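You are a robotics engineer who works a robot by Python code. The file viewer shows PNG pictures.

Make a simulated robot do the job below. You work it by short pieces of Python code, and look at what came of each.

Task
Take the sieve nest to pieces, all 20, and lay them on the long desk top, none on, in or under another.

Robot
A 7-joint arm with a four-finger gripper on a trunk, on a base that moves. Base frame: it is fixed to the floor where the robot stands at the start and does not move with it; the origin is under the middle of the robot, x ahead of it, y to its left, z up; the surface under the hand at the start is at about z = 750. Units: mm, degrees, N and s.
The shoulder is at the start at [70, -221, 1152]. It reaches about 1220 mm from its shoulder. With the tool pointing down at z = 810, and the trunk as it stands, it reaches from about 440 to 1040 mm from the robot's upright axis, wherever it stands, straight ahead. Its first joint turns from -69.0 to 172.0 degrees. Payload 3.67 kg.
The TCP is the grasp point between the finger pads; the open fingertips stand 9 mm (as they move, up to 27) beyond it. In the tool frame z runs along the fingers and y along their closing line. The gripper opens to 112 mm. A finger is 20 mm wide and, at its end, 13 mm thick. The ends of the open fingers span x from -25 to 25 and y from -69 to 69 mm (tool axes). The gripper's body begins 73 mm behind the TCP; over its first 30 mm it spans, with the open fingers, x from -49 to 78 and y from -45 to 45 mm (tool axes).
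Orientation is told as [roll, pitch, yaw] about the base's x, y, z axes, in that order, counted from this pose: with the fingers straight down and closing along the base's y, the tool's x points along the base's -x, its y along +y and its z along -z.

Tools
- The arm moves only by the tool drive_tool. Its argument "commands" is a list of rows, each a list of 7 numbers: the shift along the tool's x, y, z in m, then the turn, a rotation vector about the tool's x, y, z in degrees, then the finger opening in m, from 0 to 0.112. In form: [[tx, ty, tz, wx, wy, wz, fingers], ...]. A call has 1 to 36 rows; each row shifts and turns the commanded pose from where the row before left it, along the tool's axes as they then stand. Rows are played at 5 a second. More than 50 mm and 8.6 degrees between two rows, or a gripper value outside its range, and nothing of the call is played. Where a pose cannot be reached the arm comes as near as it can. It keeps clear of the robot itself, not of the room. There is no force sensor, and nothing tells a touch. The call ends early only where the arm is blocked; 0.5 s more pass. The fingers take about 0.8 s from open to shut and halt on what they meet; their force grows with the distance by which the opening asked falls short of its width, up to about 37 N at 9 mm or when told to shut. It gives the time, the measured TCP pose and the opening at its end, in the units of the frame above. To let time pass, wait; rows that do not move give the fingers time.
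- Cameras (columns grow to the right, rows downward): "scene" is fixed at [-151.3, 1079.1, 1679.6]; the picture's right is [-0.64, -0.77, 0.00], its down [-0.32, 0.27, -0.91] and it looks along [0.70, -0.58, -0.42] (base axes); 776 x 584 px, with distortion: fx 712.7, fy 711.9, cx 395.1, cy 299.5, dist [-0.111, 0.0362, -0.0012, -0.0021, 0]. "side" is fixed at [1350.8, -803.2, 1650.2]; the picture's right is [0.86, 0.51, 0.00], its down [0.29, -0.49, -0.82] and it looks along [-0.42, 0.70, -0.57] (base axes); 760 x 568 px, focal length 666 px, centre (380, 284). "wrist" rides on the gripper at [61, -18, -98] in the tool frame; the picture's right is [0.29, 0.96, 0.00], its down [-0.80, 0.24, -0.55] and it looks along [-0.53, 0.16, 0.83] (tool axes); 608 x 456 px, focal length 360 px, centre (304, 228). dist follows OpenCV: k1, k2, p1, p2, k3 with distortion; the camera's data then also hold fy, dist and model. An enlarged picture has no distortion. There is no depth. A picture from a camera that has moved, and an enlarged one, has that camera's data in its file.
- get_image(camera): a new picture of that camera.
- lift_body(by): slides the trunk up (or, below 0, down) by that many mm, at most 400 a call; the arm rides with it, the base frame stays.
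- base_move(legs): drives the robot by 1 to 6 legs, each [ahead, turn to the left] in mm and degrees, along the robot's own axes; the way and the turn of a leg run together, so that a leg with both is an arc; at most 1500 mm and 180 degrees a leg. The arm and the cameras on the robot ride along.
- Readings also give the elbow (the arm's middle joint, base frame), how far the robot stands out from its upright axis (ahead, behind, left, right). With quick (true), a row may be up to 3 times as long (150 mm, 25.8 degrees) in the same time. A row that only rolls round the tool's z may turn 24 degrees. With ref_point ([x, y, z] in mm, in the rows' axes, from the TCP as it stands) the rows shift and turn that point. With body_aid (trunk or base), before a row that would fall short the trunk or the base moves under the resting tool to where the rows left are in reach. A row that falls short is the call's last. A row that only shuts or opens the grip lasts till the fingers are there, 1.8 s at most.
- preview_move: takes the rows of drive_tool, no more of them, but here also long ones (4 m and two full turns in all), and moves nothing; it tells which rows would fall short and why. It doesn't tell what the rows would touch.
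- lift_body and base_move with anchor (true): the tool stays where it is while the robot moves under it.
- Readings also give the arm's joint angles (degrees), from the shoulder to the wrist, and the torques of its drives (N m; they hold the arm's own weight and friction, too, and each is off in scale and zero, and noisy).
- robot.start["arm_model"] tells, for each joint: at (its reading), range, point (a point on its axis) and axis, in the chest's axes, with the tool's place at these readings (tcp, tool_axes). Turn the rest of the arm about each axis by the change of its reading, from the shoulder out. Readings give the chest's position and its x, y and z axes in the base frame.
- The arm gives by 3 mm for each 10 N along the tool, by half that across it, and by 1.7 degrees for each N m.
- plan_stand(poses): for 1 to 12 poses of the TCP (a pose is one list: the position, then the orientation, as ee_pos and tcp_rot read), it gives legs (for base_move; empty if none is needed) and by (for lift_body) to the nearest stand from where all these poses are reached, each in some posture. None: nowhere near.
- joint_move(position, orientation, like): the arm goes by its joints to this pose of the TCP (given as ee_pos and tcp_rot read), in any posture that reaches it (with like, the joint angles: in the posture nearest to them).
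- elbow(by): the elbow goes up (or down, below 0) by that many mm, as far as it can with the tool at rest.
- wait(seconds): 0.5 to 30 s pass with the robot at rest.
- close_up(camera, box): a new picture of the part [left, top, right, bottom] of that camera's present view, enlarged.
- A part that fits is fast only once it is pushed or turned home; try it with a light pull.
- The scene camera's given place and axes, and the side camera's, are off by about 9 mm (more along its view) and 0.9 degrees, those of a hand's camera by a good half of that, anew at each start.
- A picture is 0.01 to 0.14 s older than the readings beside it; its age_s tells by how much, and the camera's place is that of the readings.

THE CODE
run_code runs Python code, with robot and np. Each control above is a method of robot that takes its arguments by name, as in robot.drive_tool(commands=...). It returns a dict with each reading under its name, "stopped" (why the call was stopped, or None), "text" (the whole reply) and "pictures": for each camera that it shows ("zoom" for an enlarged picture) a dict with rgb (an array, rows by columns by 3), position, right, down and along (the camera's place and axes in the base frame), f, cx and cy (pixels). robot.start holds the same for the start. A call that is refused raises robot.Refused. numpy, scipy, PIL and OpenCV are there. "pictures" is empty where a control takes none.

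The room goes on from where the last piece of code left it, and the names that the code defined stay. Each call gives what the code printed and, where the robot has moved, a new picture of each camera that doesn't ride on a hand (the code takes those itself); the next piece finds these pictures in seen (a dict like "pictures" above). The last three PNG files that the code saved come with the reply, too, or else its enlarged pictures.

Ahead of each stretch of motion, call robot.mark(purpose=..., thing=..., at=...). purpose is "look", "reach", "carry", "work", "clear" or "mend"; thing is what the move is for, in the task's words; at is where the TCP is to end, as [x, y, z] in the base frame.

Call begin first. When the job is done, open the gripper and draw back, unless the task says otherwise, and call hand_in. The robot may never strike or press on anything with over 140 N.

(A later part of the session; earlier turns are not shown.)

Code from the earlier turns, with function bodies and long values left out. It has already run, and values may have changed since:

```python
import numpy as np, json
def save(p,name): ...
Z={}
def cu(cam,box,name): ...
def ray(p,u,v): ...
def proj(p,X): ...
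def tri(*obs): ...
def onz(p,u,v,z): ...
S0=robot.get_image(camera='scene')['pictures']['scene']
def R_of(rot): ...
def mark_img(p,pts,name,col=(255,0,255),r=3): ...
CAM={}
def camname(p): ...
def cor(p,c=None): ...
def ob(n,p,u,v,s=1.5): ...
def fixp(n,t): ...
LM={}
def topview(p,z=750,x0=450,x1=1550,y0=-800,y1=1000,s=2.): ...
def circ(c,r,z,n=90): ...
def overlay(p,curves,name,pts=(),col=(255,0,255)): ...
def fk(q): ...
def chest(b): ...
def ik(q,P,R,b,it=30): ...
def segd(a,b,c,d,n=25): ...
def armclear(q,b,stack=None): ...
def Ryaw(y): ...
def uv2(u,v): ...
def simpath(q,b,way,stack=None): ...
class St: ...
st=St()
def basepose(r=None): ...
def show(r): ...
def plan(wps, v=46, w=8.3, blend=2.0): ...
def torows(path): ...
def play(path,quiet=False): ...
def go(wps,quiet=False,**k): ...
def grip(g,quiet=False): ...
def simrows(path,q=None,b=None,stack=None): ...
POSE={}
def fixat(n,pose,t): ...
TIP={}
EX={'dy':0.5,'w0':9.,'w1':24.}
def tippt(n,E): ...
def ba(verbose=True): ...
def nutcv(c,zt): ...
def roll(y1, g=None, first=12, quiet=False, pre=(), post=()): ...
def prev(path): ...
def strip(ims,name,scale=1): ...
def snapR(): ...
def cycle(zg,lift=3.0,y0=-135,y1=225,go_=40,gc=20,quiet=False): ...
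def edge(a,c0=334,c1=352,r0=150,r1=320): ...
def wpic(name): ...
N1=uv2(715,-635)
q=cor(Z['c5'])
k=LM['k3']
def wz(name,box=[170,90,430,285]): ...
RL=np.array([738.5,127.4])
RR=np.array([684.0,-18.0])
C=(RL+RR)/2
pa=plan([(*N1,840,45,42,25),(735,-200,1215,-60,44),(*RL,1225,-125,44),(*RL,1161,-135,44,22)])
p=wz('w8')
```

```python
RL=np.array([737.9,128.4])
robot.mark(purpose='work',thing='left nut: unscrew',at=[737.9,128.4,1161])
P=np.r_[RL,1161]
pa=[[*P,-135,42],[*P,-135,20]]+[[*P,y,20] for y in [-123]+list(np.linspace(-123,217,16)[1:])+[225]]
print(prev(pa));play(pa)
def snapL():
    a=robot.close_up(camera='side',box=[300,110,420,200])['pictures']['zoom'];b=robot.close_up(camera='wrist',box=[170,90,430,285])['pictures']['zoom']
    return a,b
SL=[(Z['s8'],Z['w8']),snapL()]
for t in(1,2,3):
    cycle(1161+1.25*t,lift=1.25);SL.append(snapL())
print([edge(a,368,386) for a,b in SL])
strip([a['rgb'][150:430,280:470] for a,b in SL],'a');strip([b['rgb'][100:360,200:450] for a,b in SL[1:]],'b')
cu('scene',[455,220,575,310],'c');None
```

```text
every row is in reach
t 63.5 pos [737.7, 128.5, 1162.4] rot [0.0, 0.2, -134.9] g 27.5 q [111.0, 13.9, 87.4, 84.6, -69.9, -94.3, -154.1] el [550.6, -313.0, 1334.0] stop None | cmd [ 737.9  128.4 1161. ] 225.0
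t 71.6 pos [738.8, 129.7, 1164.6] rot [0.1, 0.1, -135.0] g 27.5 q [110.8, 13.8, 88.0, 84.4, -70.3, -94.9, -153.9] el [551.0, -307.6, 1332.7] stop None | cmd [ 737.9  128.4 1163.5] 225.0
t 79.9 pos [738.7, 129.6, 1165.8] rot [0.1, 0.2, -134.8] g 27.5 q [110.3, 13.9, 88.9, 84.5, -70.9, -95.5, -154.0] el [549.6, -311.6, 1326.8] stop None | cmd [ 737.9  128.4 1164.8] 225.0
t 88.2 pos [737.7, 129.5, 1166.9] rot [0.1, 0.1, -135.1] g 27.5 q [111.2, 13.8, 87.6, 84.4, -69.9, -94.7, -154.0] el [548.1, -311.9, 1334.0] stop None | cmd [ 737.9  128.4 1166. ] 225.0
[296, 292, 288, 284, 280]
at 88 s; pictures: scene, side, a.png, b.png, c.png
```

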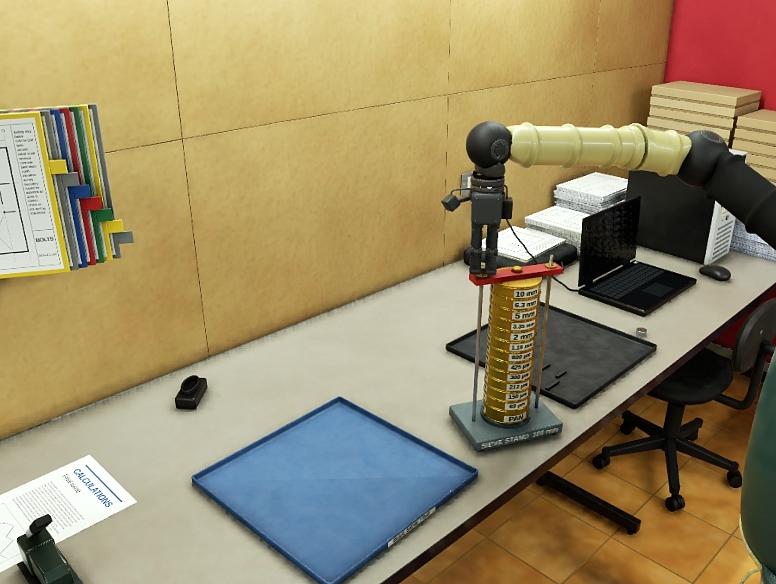

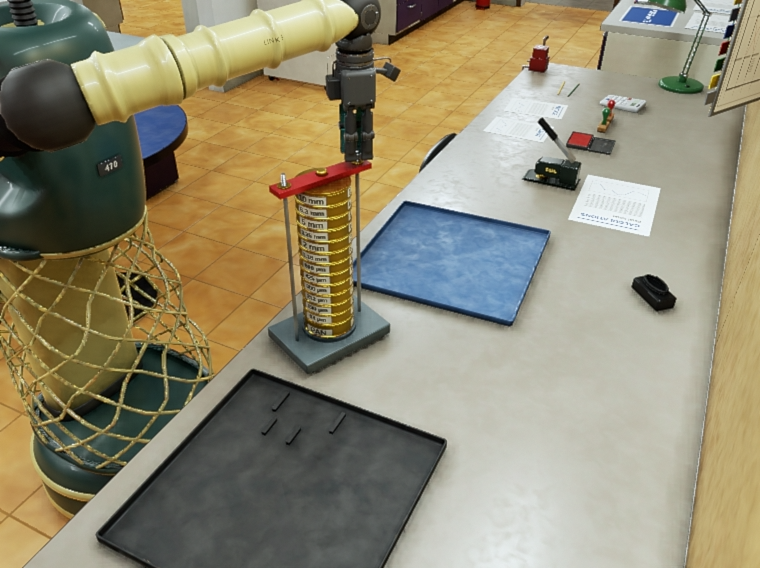

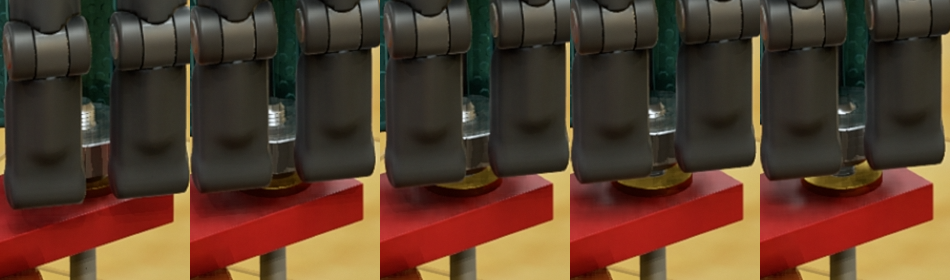

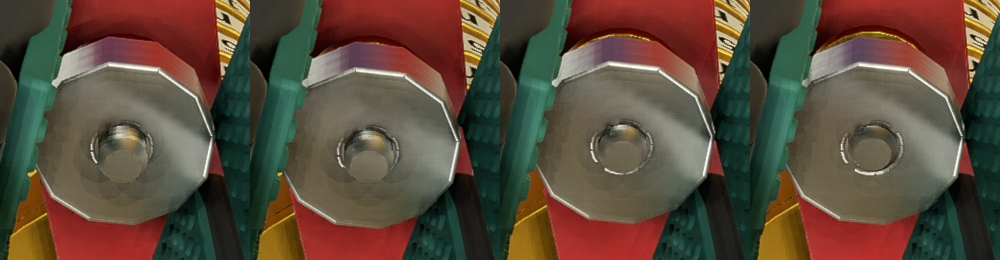

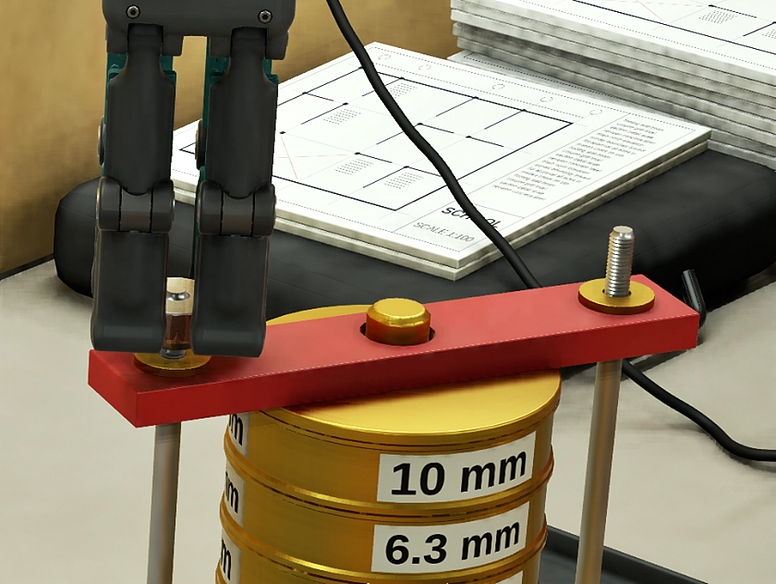

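```python
cycle(1166,lift=4.5);SL.append(snapL())
print([edge(a,368,386) for a,b in SL])
strip([a['rgb'][150:430,280:470] for a,b in SL[-3:]],'a');strip([b['rgb'][100:360,200:450] for a,b in SL[-3:]],'b')
```

```text
t 96.7 pos [739.0, 129.2, 1170.8] rot [0.0, 0.0, -135.0] g 27.7 q [111.1, 13.7, 88.3, 83.9, -70.0, -95.4, -154.2] el [547.7, -308.5, 1335.0] stop None | cmd [ 737.9  128.4 1170.5] 225.0
[296, 292, 288, 284, 280, 267]
at 97 s; pictures: scene, side, a.png, b.png
```

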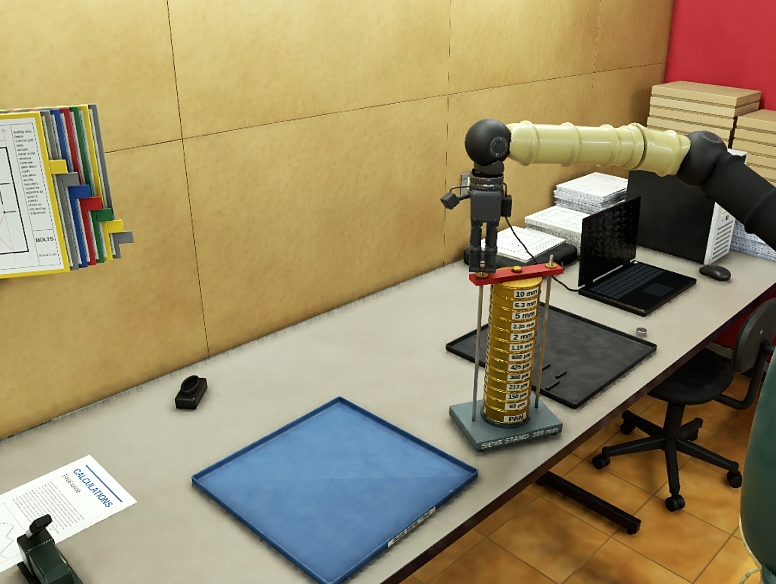

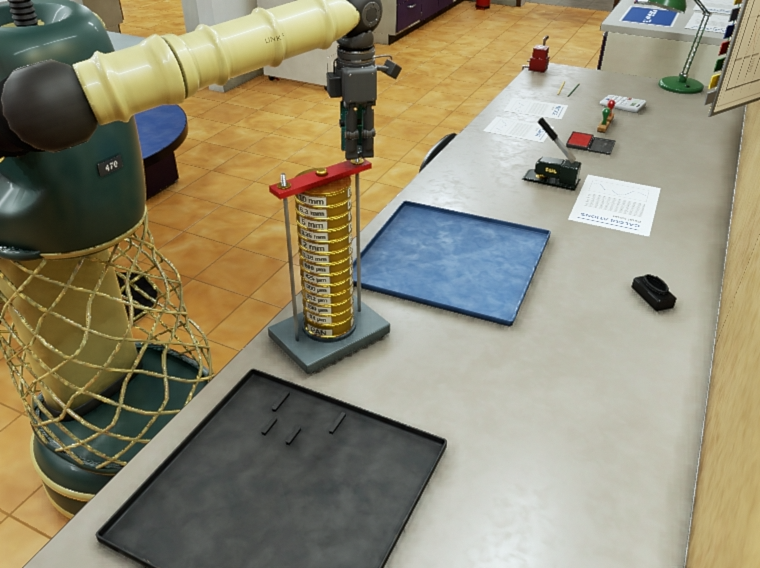

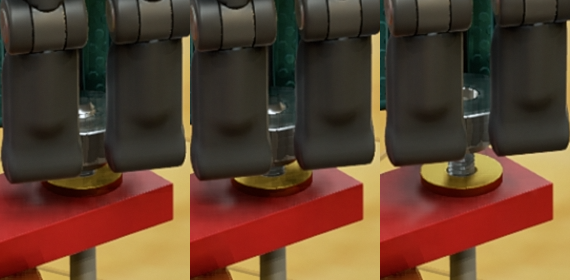

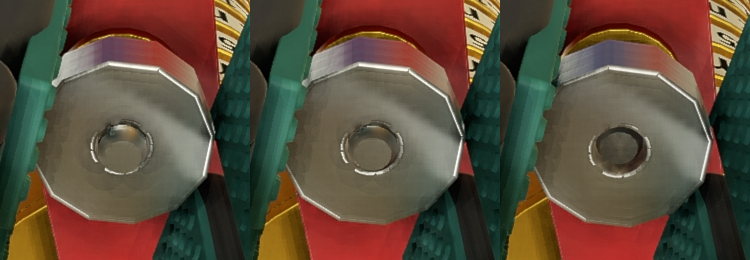

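```python
N2=uv2(712,-705)
robot.mark(purpose='carry',thing='left nut',at=[*N2.round(),781])
pa=plan([(*st.P[:2],1218,222,20,16),(715,-140,1215,185,20),(*N2,860,65,20),(*N2,800,60,20,30),(*N2,781.5,60,20,12)]);print(len(pa),prev(pa))
play(pa)
a=wz('w6')
robot.mark(purpose='clear',thing='left nut',at=[*N2.round(),830])
grip(40)
b=wz('w7')
cvw=[circ(RR,12,1130,60),circ(RL,12,1130,60),circ(RR,12,1127,60),circ(RL,12,1127,60)]
overlay(cu('side',[262,140,382,215],'b2'),cvw,'b2');overlay(cu('scene',[465,245,575,305],'a2'),cvw,'a2')
```

```text
29 every row is in reach
t 102.7 pos [770.0, -639.0, 781.6] rot [0.2, -0.1, 59.9] g 27.7 q [94.9, 65.4, 65.0, 76.8, -82.9, -70.5, -50.1] el [317.7, -680.8, 1161.4] stop None | cmd [ 770.7 -640.3  781.5] 60.0
t 103.4 pos [770.0, -639.9, 781.9] rot [0.2, -0.1, 59.9] g 40.4 q [94.8, 65.3, 64.9, 76.8, -82.8, -70.5, -50.1] el [319.6, -678.3, 1161.4] stop None | cmd [ 770.7 -640.3  781.5] 60.0
at 103 s; pictures: scene, side, w7.png, b2.png, a2.png
```

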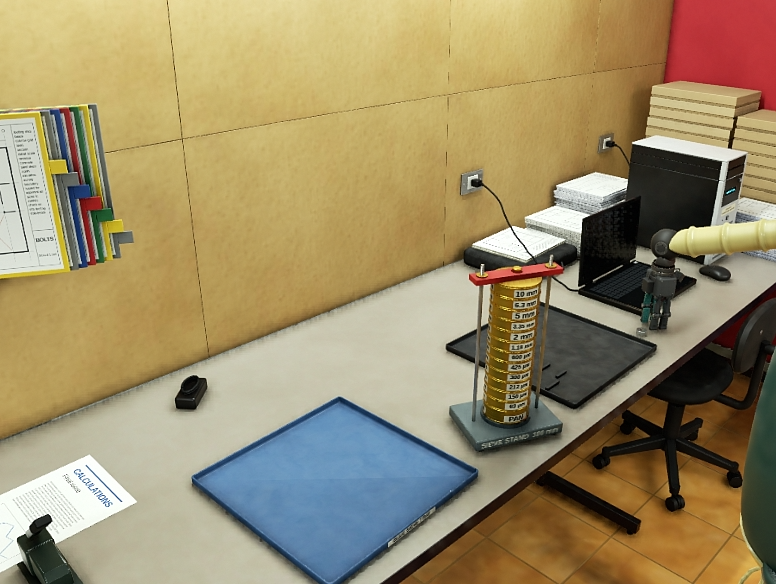

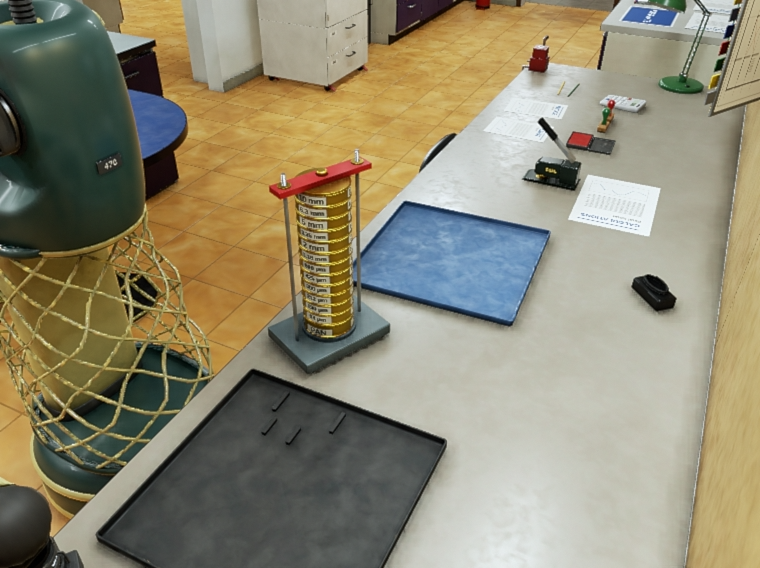

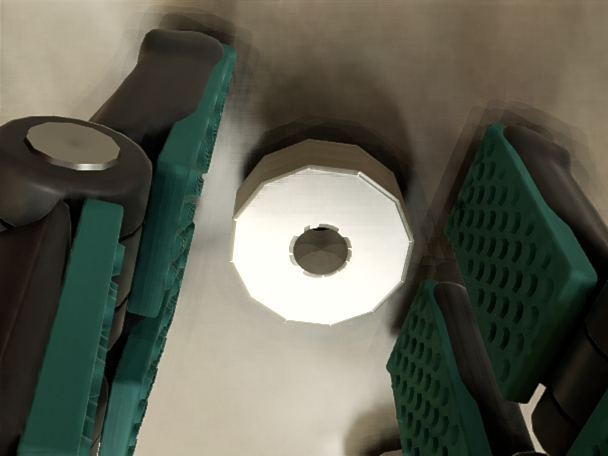

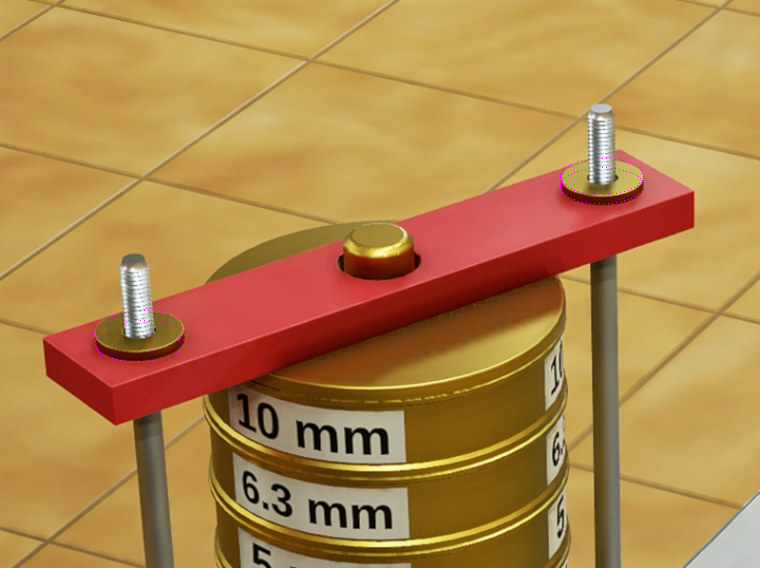

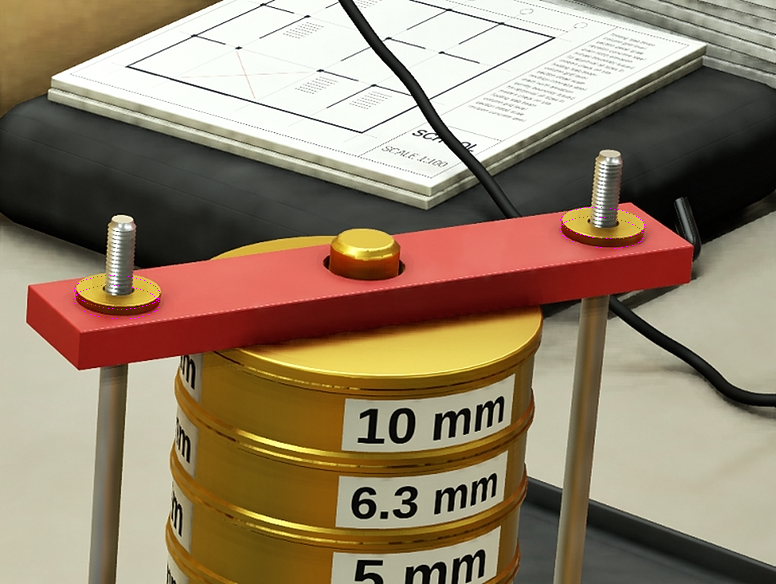

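```python
robot.mark(purpose='reach',thing='right washer',at=[684,-18,1154])
pa=plan([(*N2,835,58,40,25),(700,-150,1205,-10,36),(*RR,1210,-20,36),(*RR,1154.5,-20,36,20)]);print(len(pa),prev(pa),simrows(pa,stack=1136))
play(pa)
def tipsat(zt,g=None):
    g=g or st.r['grip_width'];return [st.P+st.R@np.array([x,s*g/2,zt]) for x in(-25,-5,5,25) for s in(-1,1)]
overlay(wz('w9'),cvw[::2],'w9',pts=tipsat(26))
overlay(cu('side',[255,165,315,210],'s9'),cvw[::2],'s9',pts=tipsat(26));overlay(cu('scene',[522,240,582,285],'c9'),cvw[::2],'c9',pts=tipsat(26))
```

```text
24 every row is in reach (array([121.4,  30. ,  75.1, 102.7, -63.3, -86.1,  88.2]), 41, np.float64(0.0))
t 108.5 pos [684.6, -16.9, 1156.1] rot [0.0, -0.1, -19.9] g 36.4 q [122.4, 29.6, 74.2, 102.3, -62.6, -85.6, 87.8] el [471.1, -446.4, 1397.6] stop None | cmd [ 684.   -18.  1154.5] -20.0
at 109 s; pictures: scene, side, w9.png, s9.png, c9.png
```

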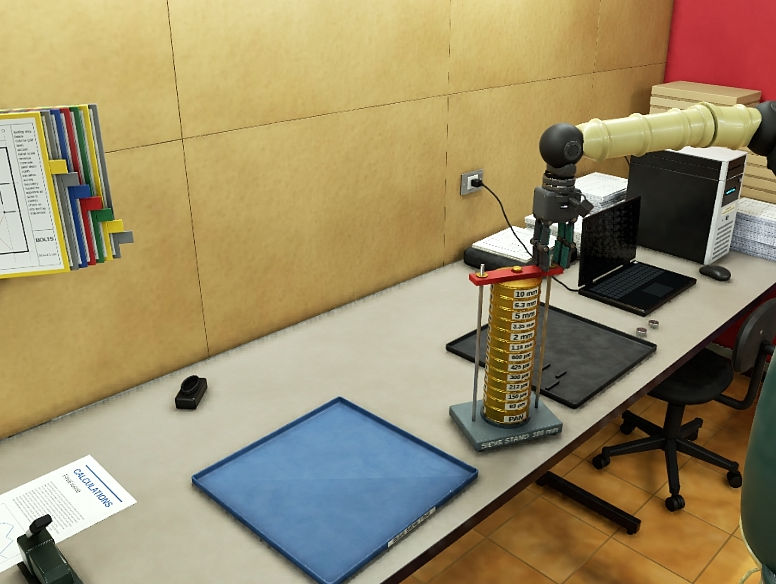

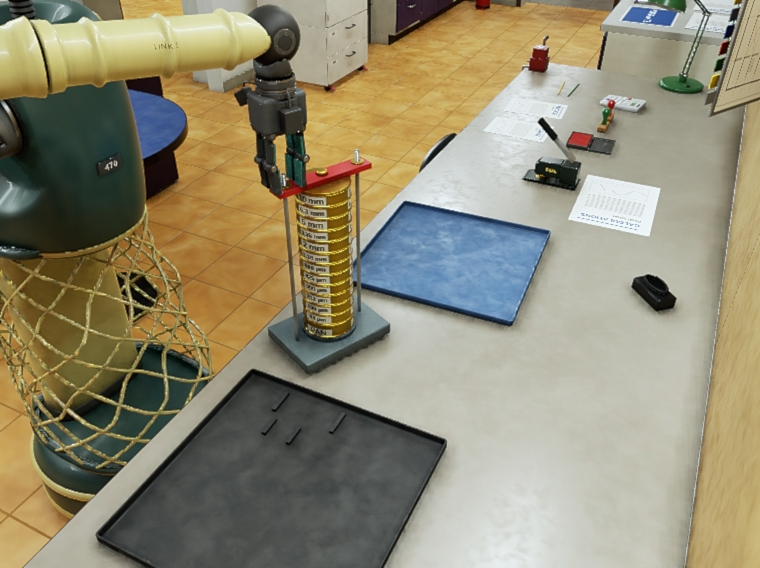

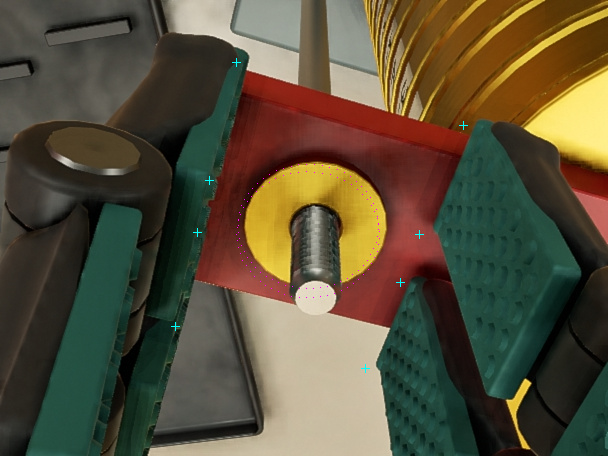

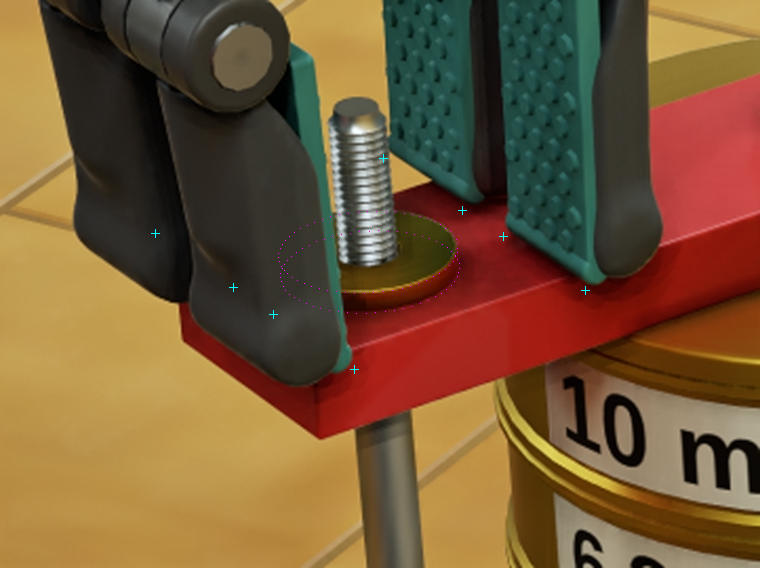

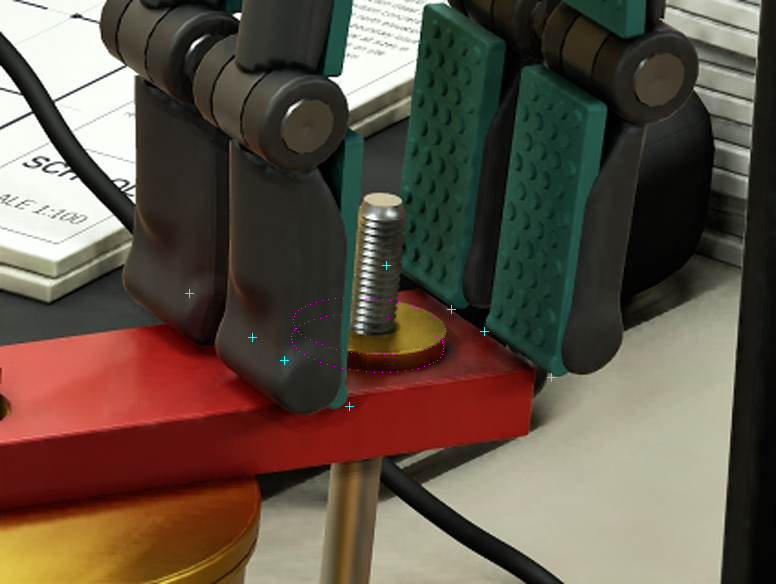

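```python
# wrist camera in the tool frame (mean over pictures)
def cam_tool(p,pose):
    P,R,_=pose;return R.T@(p['position']-P),R.T@np.stack([p['right'],p['down'],p['along']],1)
ct=[cam_tool(Z[k],POSE[k]) for k in('w1','w2','w3','w4','w5','w8','w9')]
print(np.array([c[0] for c in ct]).round(1))
CT=np.mean([c[0] for c in ct],0);U,_,Vt=np.linalg.svd(np.mean([c[1] for c in ct],0));CA=U@Vt
def intool(p):
    q=dict(p);q['position']=CT;q['right'],q['down'],q['along']=CA.T;return cor(q,CAM['wrist'])
def txy(p,u,v,zt): return onz(intool(p),u,v,zt)
print('gripped nut centre',txy(Z['w4'],325,243,17.5),txy(Z['w6'],323,247,17.5))
print('washer',txy(Z['w9'],315.5,224,24.5),'rod tip',txy(Z['w9'],315,298,3))
```

```text
[[  59.3  -19.7  -99.1]
 [  60.6  -19.6  -99. ]
 [  61.9  -18.8  -98.4]
 [  59.4  -20.2  -98.4]
 [  63.3  -18.3  -98.7]
 [  59.3  -19.3 -100.6]
 [  62.5  -18.4  -96.4]]
gripped nut centre [ 2.1  0.1 17.5] [ 1.3 -0.  17.5]
washer [ 1.4 -1.3 24.5] rod tip [ 0.6 -1.2  3. ]
at 109 s; pictures: none, as the robot has not moved
```

```python
CT=np.array([61,-18.3,-98.3]);OFF=txy(Z['w4'],325,243,17.5)[:2]/2+txy(Z['w6'],323,247,17.5)[:2]/2;print(OFF)
P=np.array([683.8,-19.2,1152.5])
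play([[*P,-20,36],[*P,-20,36],[*P,-20,14]])
a=cu('side',[255,165,315,210],'s9')
robot.mark(purpose='carry',thing='right washer',at=[*uv2(650,-635).round(),776])
go([(*P[:2],1160,-20,14)],v=6,blend=1)
wz('w10');cu('side',[255,165,315,210],'s10');None
```

```text
[2.   0.85]
t 109.7 pos [683.9, -18.7, 1153.7] rot [0.2, 0.0, -20.1] g 19.8 q [122.4, 29.8, 74.1, 102.5, -62.7, -85.4, 87.8] el [470.9, -449.1, 1397.8] stop None | cmd [ 683.8  -19.2 1152.5] -20.0
t 111.3 pos [684.1, -19.0, 1159.6] rot [0.2, 0.0, -20.1] g 19.8 q [122.5, 29.8, 74.6, 102.1, -62.4, -86.1, 87.6] el [467.2, -448.5, 1397.1] stop None | cmd [ 683.8  -19.2 1160. ] -20.0
at 111 s; pictures: scene, side, s9.png, w10.png, s10.png
```

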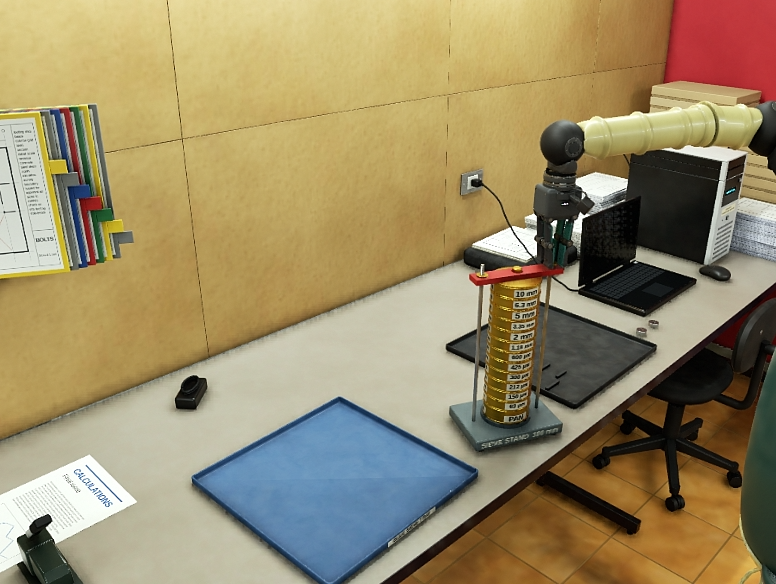

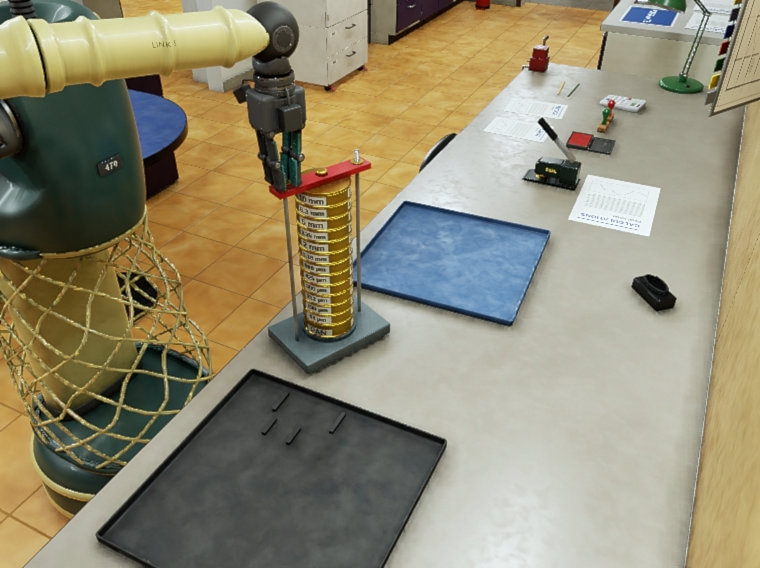

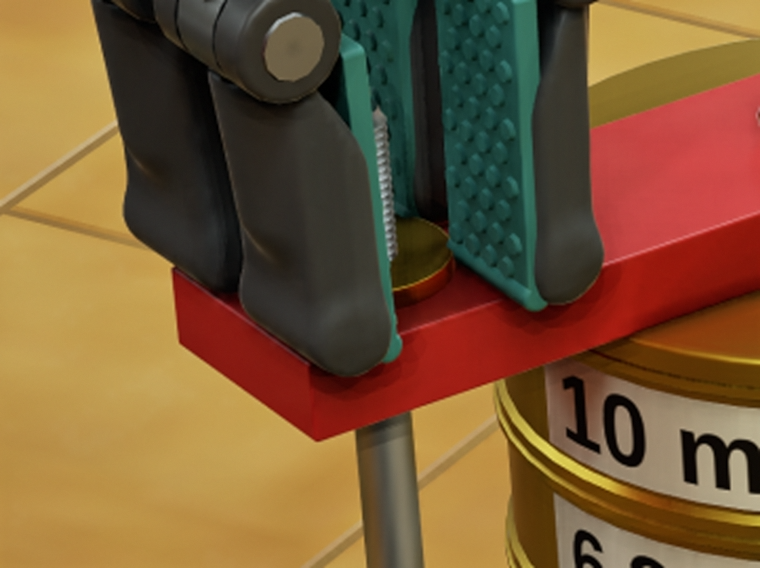

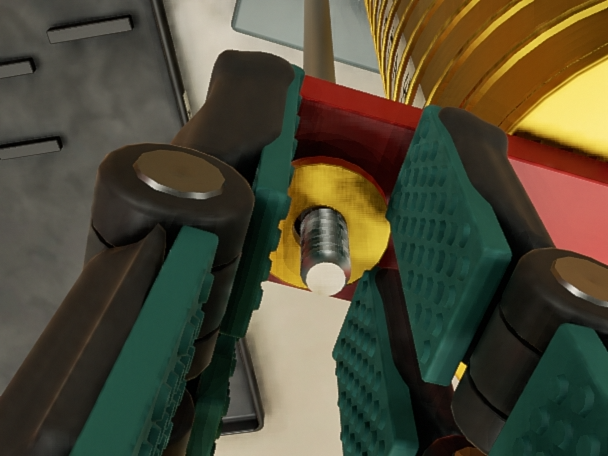

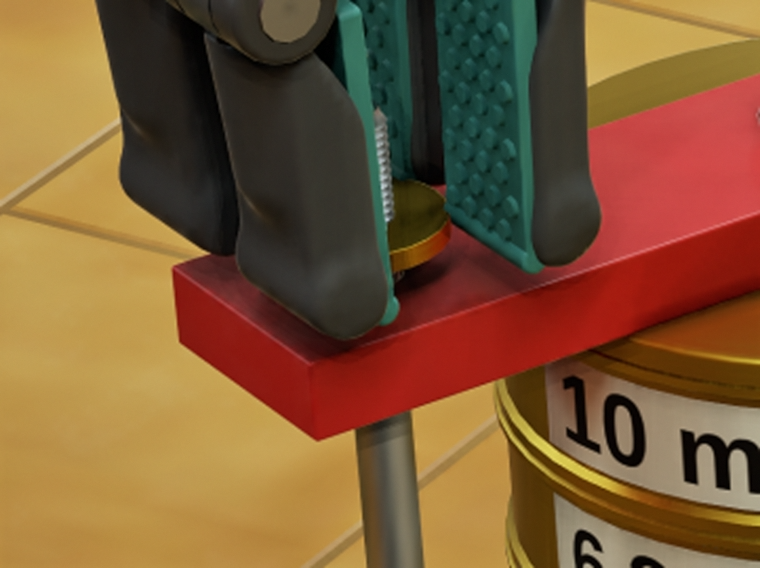

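```python
W1=uv2(648,-637)
pa=plan([(*st.P[:2],1205,-20,14,14),(690,-140,1195,-20,14),(*W1,860,-20,14),(*W1,797,-20,14,30),(*W1,777,-20,14,12)]);print(len(pa),prev(pa))
play(pa)
a=wz('w6')
robot.mark(purpose='clear',thing='right washer',at=[*W1.round(),830])
grip(34)
b=wz('w7')
robot.mark(purpose='reach',thing='left washer',at=[738,128,1153])
pa=plan([(*W1,835,-20,34,25),(705,-170,1215,-20,36),(738,127.4,1218,-20,36),(738,127.4,1153.5,-20,36,20)]);print(len(pa),prev(pa),simrows(pa,stack=1136))
play(pa)
wz('w11');None
```

```text
24 every row is in reach
t 116.4 pos [701.2, -578.0, 776.9] rot [0.2, -0.1, -20.2] g 19.8 q [104.1, 70.5, 54.6, 93.4, -86.3, -67.6, 40.8] el [271.5, -702.9, 1179.3] stop None | cmd [ 701.1 -578.1  777. ] -20.0
t 117.1 pos [701.9, -576.4, 777.1] rot [0.3, -0.1, -19.9] g 34.1 q [104.2, 70.5, 54.6, 93.5, -86.3, -67.6, 40.9] el [271.5, -702.9, 1179.3] stop None | cmd [ 701.1 -578.1  777. ] -20.0
27 every row is in reach (array([120.1,  12.6,  74. ,  85. , -59.9, -84.8,  86.8]), 40, np.float64(0.0))
t 122.8 pos [737.4, 127.7, 1154.1] rot [0.1, 0.0, -20.1] g 35.3 q [119.2, 12.9, 75.2, 85.3, -61.0, -85.4, 87.6] el [523.2, -302.3, 1398.3] stop None | cmd [ 738.   127.4 1153.5] -20.0
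at 123 s; pictures: scene, side, w6.png, w7.png, w11.png
```

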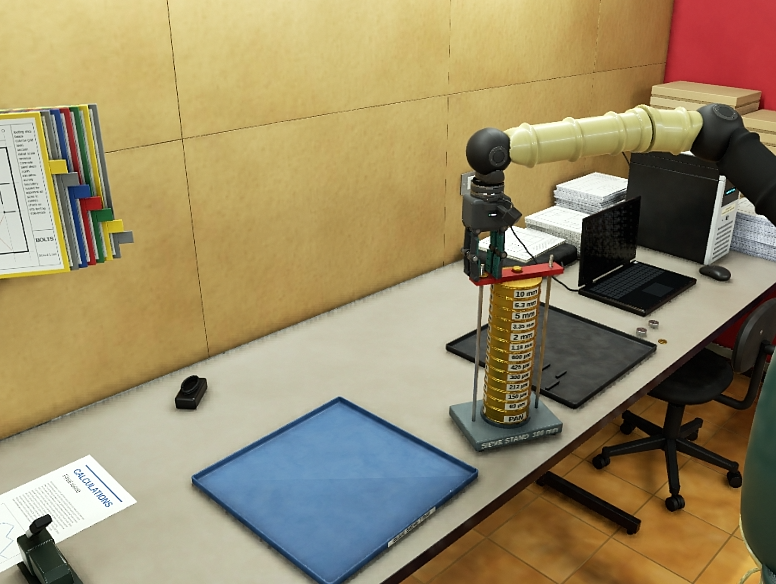

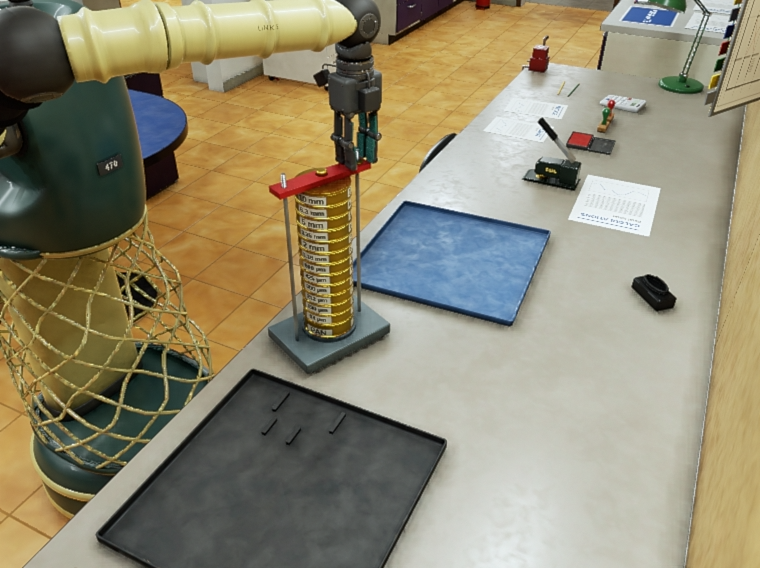

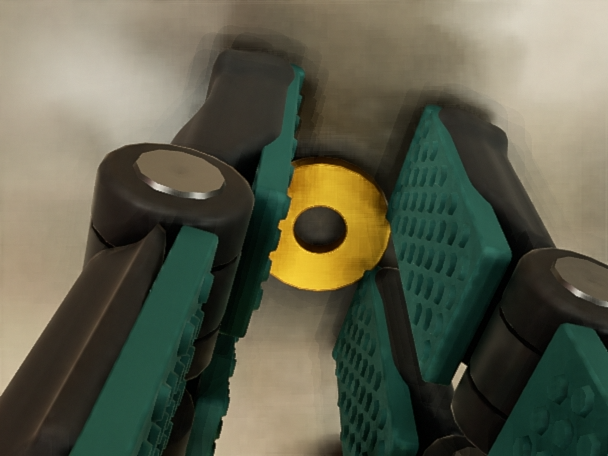

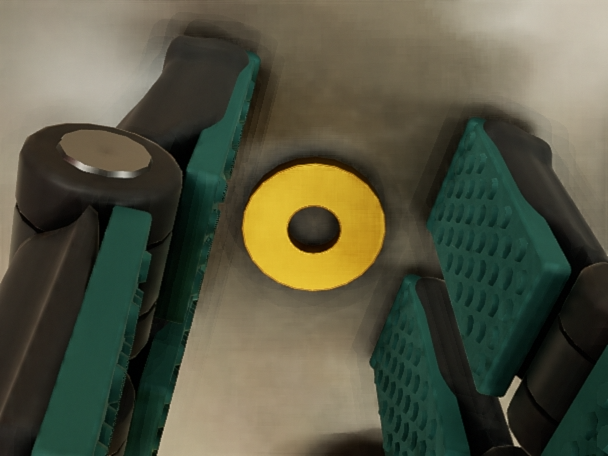

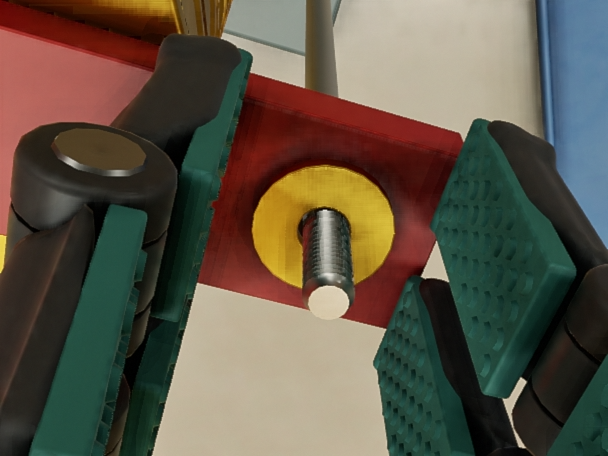

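```python
P=np.array([738.1,127.7,1152.8])
play([[*P,-20,36],[*P,-20,14]])
assert 18<st.r['grip_width']<22
W2=uv2(645,-705)
robot.mark(purpose='carry',thing='left washer',at=[*W2.round(),777])
pa=plan([(*st.P[:2],1208,-20,14,12),(700,-140,1205,-20,14),(*W2,860,-20,14),(*W2,797,-20,14,30),(*W2,777,-20,14,12)]);print(len(pa),prev(pa))
play(pa)
a=wz('w6')
if 18<st.r['grip_width']<22:
    robot.mark(purpose='clear',thing='left washer',at=[*W2.round(),830])
    grip(34)
b=wz('w7')
def barcv(zt=1126.8,L=99,Wd=17.7,c=None,ang=69.6):
    c=C if c is None else c;a=np.radians(ang);e=np.array([np.cos(a),np.sin(a)]);n=np.array([-e[1],e[0]])
    k=[c+i*L*e+j*Wd*n for i,j in((1,1),(1,-1),(-1,-1),(-1,1),(1,1))]
    return [np.array([[*(k[i]+(k[i+1]-k[i])*t),z] for i in range(4) for t in np.linspace(0,1,60)]) for z in(zt,zt-12)]
C=(RL+RR)/2
overlay(cu('side',[262,140,382,215],'b2'),barcv(),'b2');overlay(cu('scene',[465,245,575,305],'a2'),barcv(),'a2')
```

```text
t 123.5 pos [738.8, 128.2, 1154.6] rot [0.2, 0.0, -20.1] g 20.2 q [119.2, 12.9, 75.2, 85.3, -61.0, -85.3, 87.6] el [523.2, -302.3, 1398.3] stop None | cmd [ 738.1  127.7 1152.8] -20.0
30 every row is in reach
t 129.9 pos [702.8, -645.5, 776.8] rot [0.2, 0.0, -20.1] g 19.9 q [104.5, 72.0, 53.9, 87.0, -83.9, -68.0, 32.6] el [259.5, -710.4, 1175.6] stop None | cmd [ 704.  -646.1  777. ] -20.0
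t 130.6 pos [702.9, -647.3, 777.6] rot [0.2, 0.0, -20.1] g 33.9 q [104.5, 71.9, 53.9, 87.0, -83.9, -68.0, 32.6] el [259.6, -709.6, 1175.7] stop None | cmd [ 704.  -646.1  777. ] -20.0
at 131 s; pictures: scene, side, w7.png, b2.png, a2.png
```

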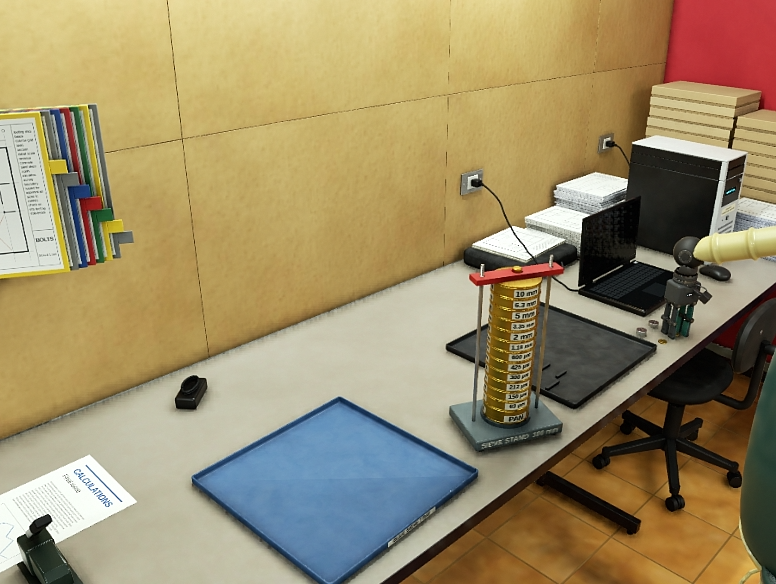

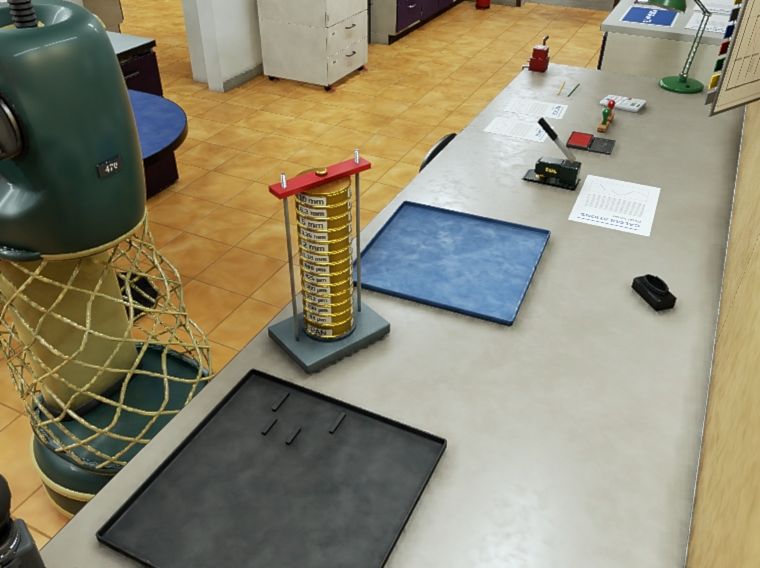

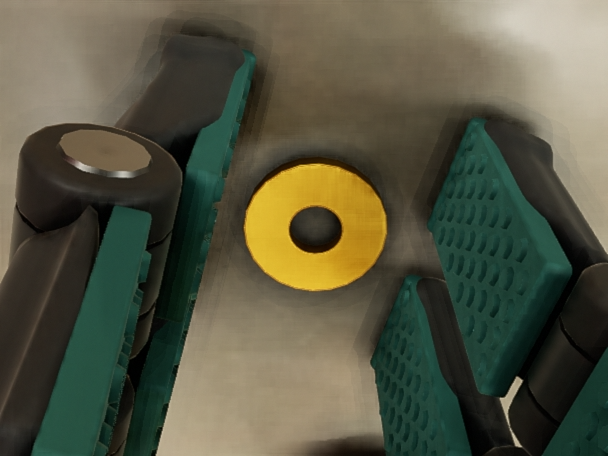

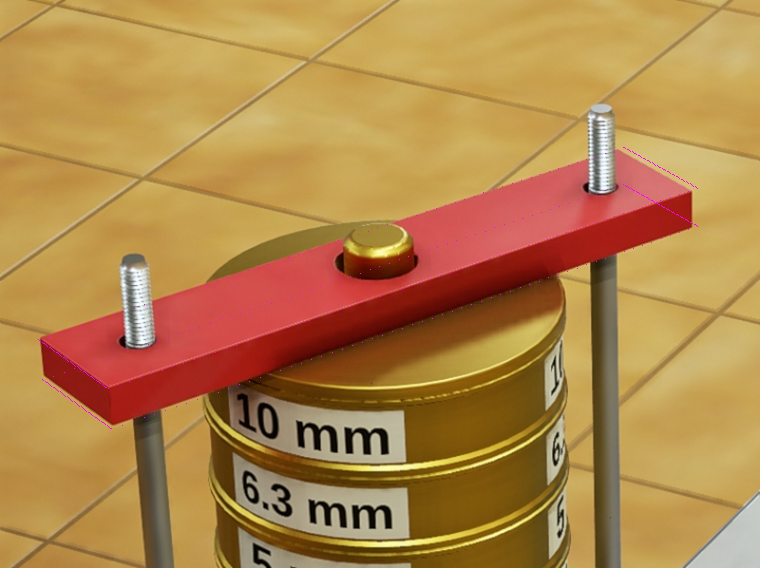

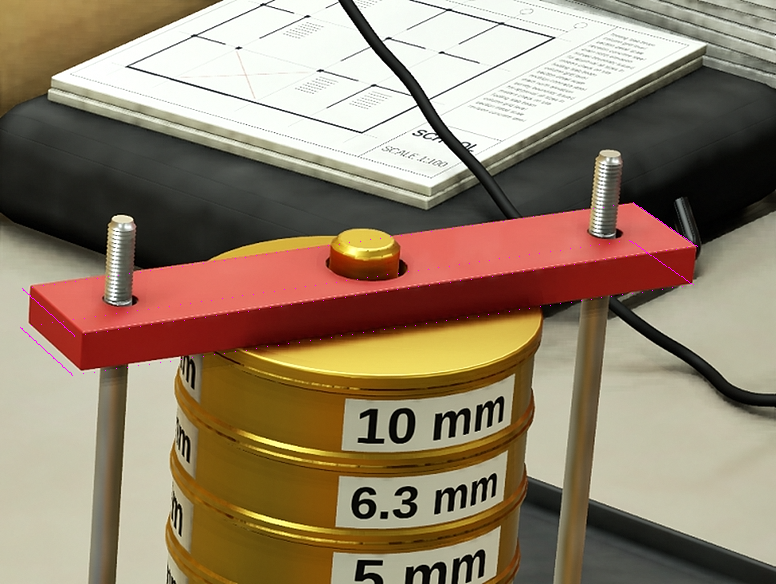

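```python
q=cor(S0);o,d=ray(q,765,302);print('chair back top at x=450,520:',[(o+d*(x-o[0])/d[0]).round() for x in(450,520)],'mouse',onz(q,700,272,760),'laptop front',onz(q,645,316,750),onz(q,697,284,750))
robot.mark(purpose='reach',thing='clamp bar',at=[711,55,1144])
pa=plan([(*W2,835,-18,34,25),(690,-170,1210,55,52),(711,54.2,1212,69.7,52),(711,54.2,1144,69.7,52,22)]);print(len(pa),prev(pa),simrows(pa,stack=1136))
play(pa)
p=wpic('w12');wz('w12z');cu('side',[262,130,382,215],'b2');None
```

```text
chair back top at x=450,520: [array([ 450., -579.,  963.]), array([ 520., -774.,  878.])] mouse [  876.2 -1106.6   760. ] laptop front [ 820.4 -682.   750. ] [  841.1 -1026.6   750. ]
26 every row is in reach (array([118.3,  21.9,  77.4,  94.8, -64. , -86.7,  -0.5]), 18, np.float64(0.0))
t 136.1 pos [710.8, 55.6, 1144.1] rot [-0.1, -0.2, 69.4] g 51.6 q [116.9, 22.2, 78.9, 95.1, -65.4, -87.5, 0.6] el [514.8, -386.2, 1366.4] stop None | cmd [ 711.    54.2 1144. ] 69.7
at 136 s; pictures: scene, side, w12.png, w12z.png, b2.png
```

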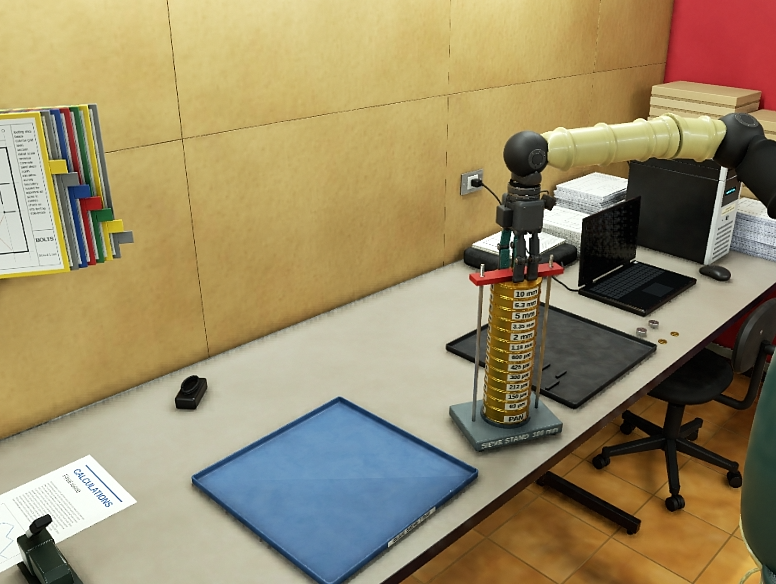

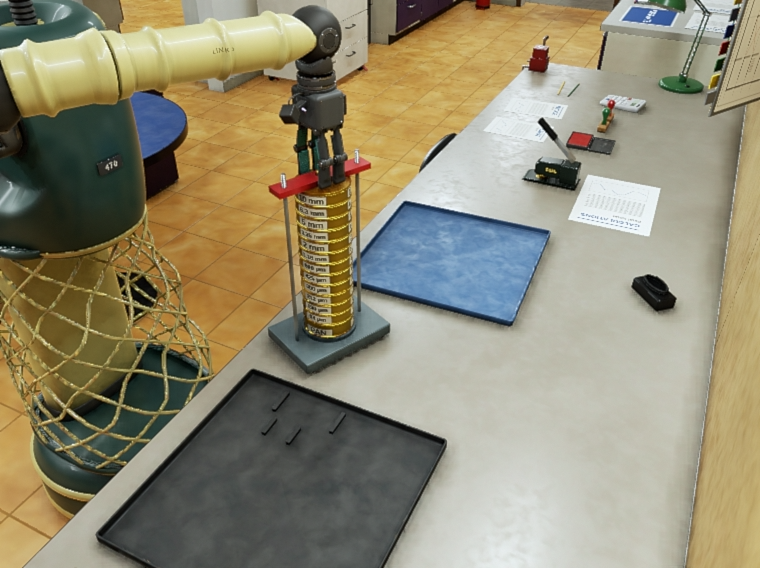

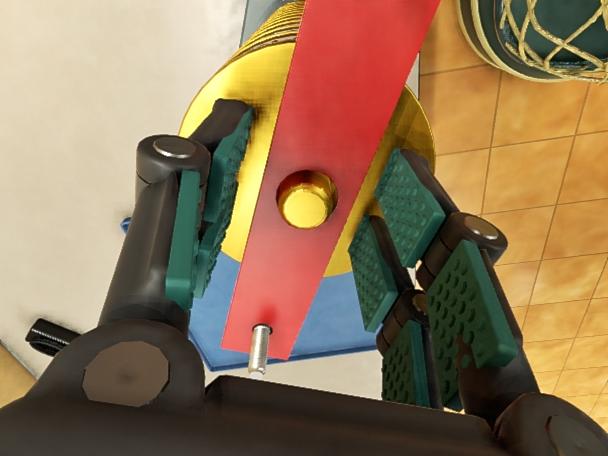

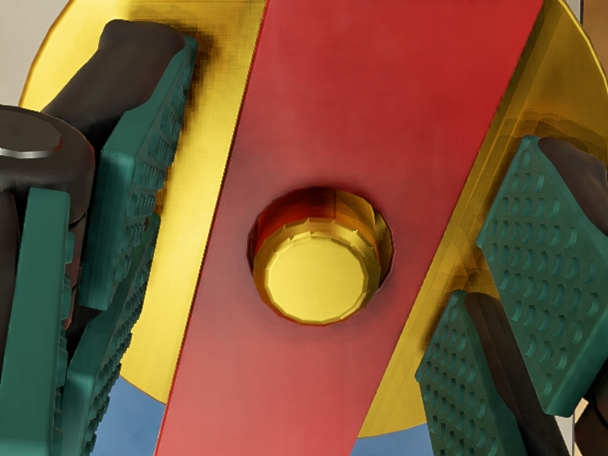

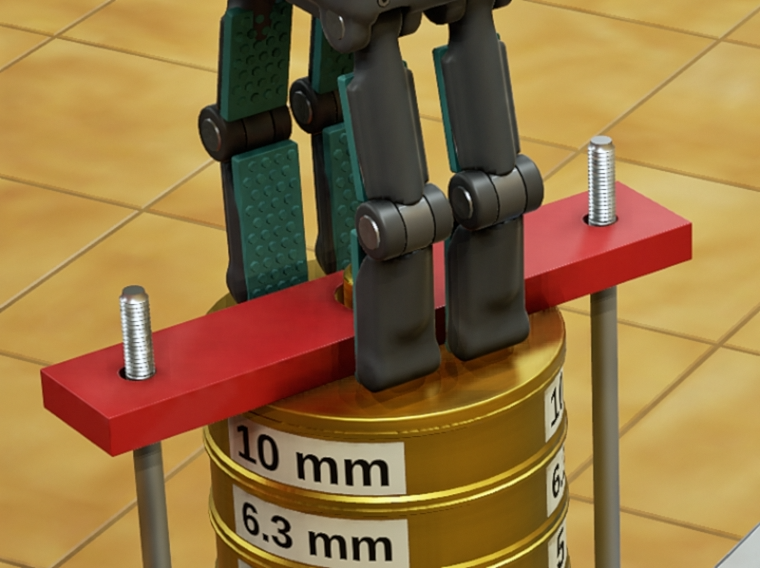

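```python
p=Z['w12z'];zt=17.2
for uv in[(267,0),(161,430),(543,0),(358,438),(321,254)]: print(txy(p,*uv,zt)[:2]-OFF)
print('knob',txy(p,315,279,9.2)[:2]-OFF)
p=Z['w12'];print('rodL hole',txy(p,261,329,zt)[:2]-OFF, 'edges',txy(p,221,348,zt)[:2]-OFF,txy(p,289,360,zt)[:2]-OFF,txy(p,305,0,zt)[:2]-OFF,txy(p,439,0,zt)[:2]-OFF)
```

```text
[ 34.1  -17.85]
[-45.7  -18.15]
[44.2  17.75]
[-37.7   17.65]
[-1.5  -0.05]
knob [-1.6  -1.05]
rodL hole [-78.4   -1.35] edges [-98.4  -18.15] [-98.6   18.05] [ 58.8  -18.15] [68.9  17.45]
at 136 s; pictures: none, as the robot has not moved
```

```python
grip(26)
B1=uv2(665,-872)
robot.mark(purpose='carry',thing='clamp bar',at=[*B1.round(),779])
go([(*st.P[:2],1192,69.7,26)],v=11)
cu('side',[252,110,392,215],'b2');wz('a');None
```

```text
t 136.9 pos [711.1, 53.0, 1144.5] rot [-0.1, -0.3, 69.4] g 36.1 q [117.0, 22.3, 78.9, 95.3, -65.5, -87.4, 0.6] el [511.5, -388.2, 1372.1] stop None | cmd [ 711.    54.2 1144. ] 69.7
t 138.7 pos [709.8, 54.2, 1192.6] rot [0.0, -0.3, 69.4] g 36.1 q [119.7, 21.7, 80.2, 92.5, -62.6, -90.5, -0.8] el [503.0, -382.3, 1390.7] stop None | cmd [ 711.    54.2 1192. ] 69.7
at 139 s; pictures: scene, side, b2.png, a.png
```

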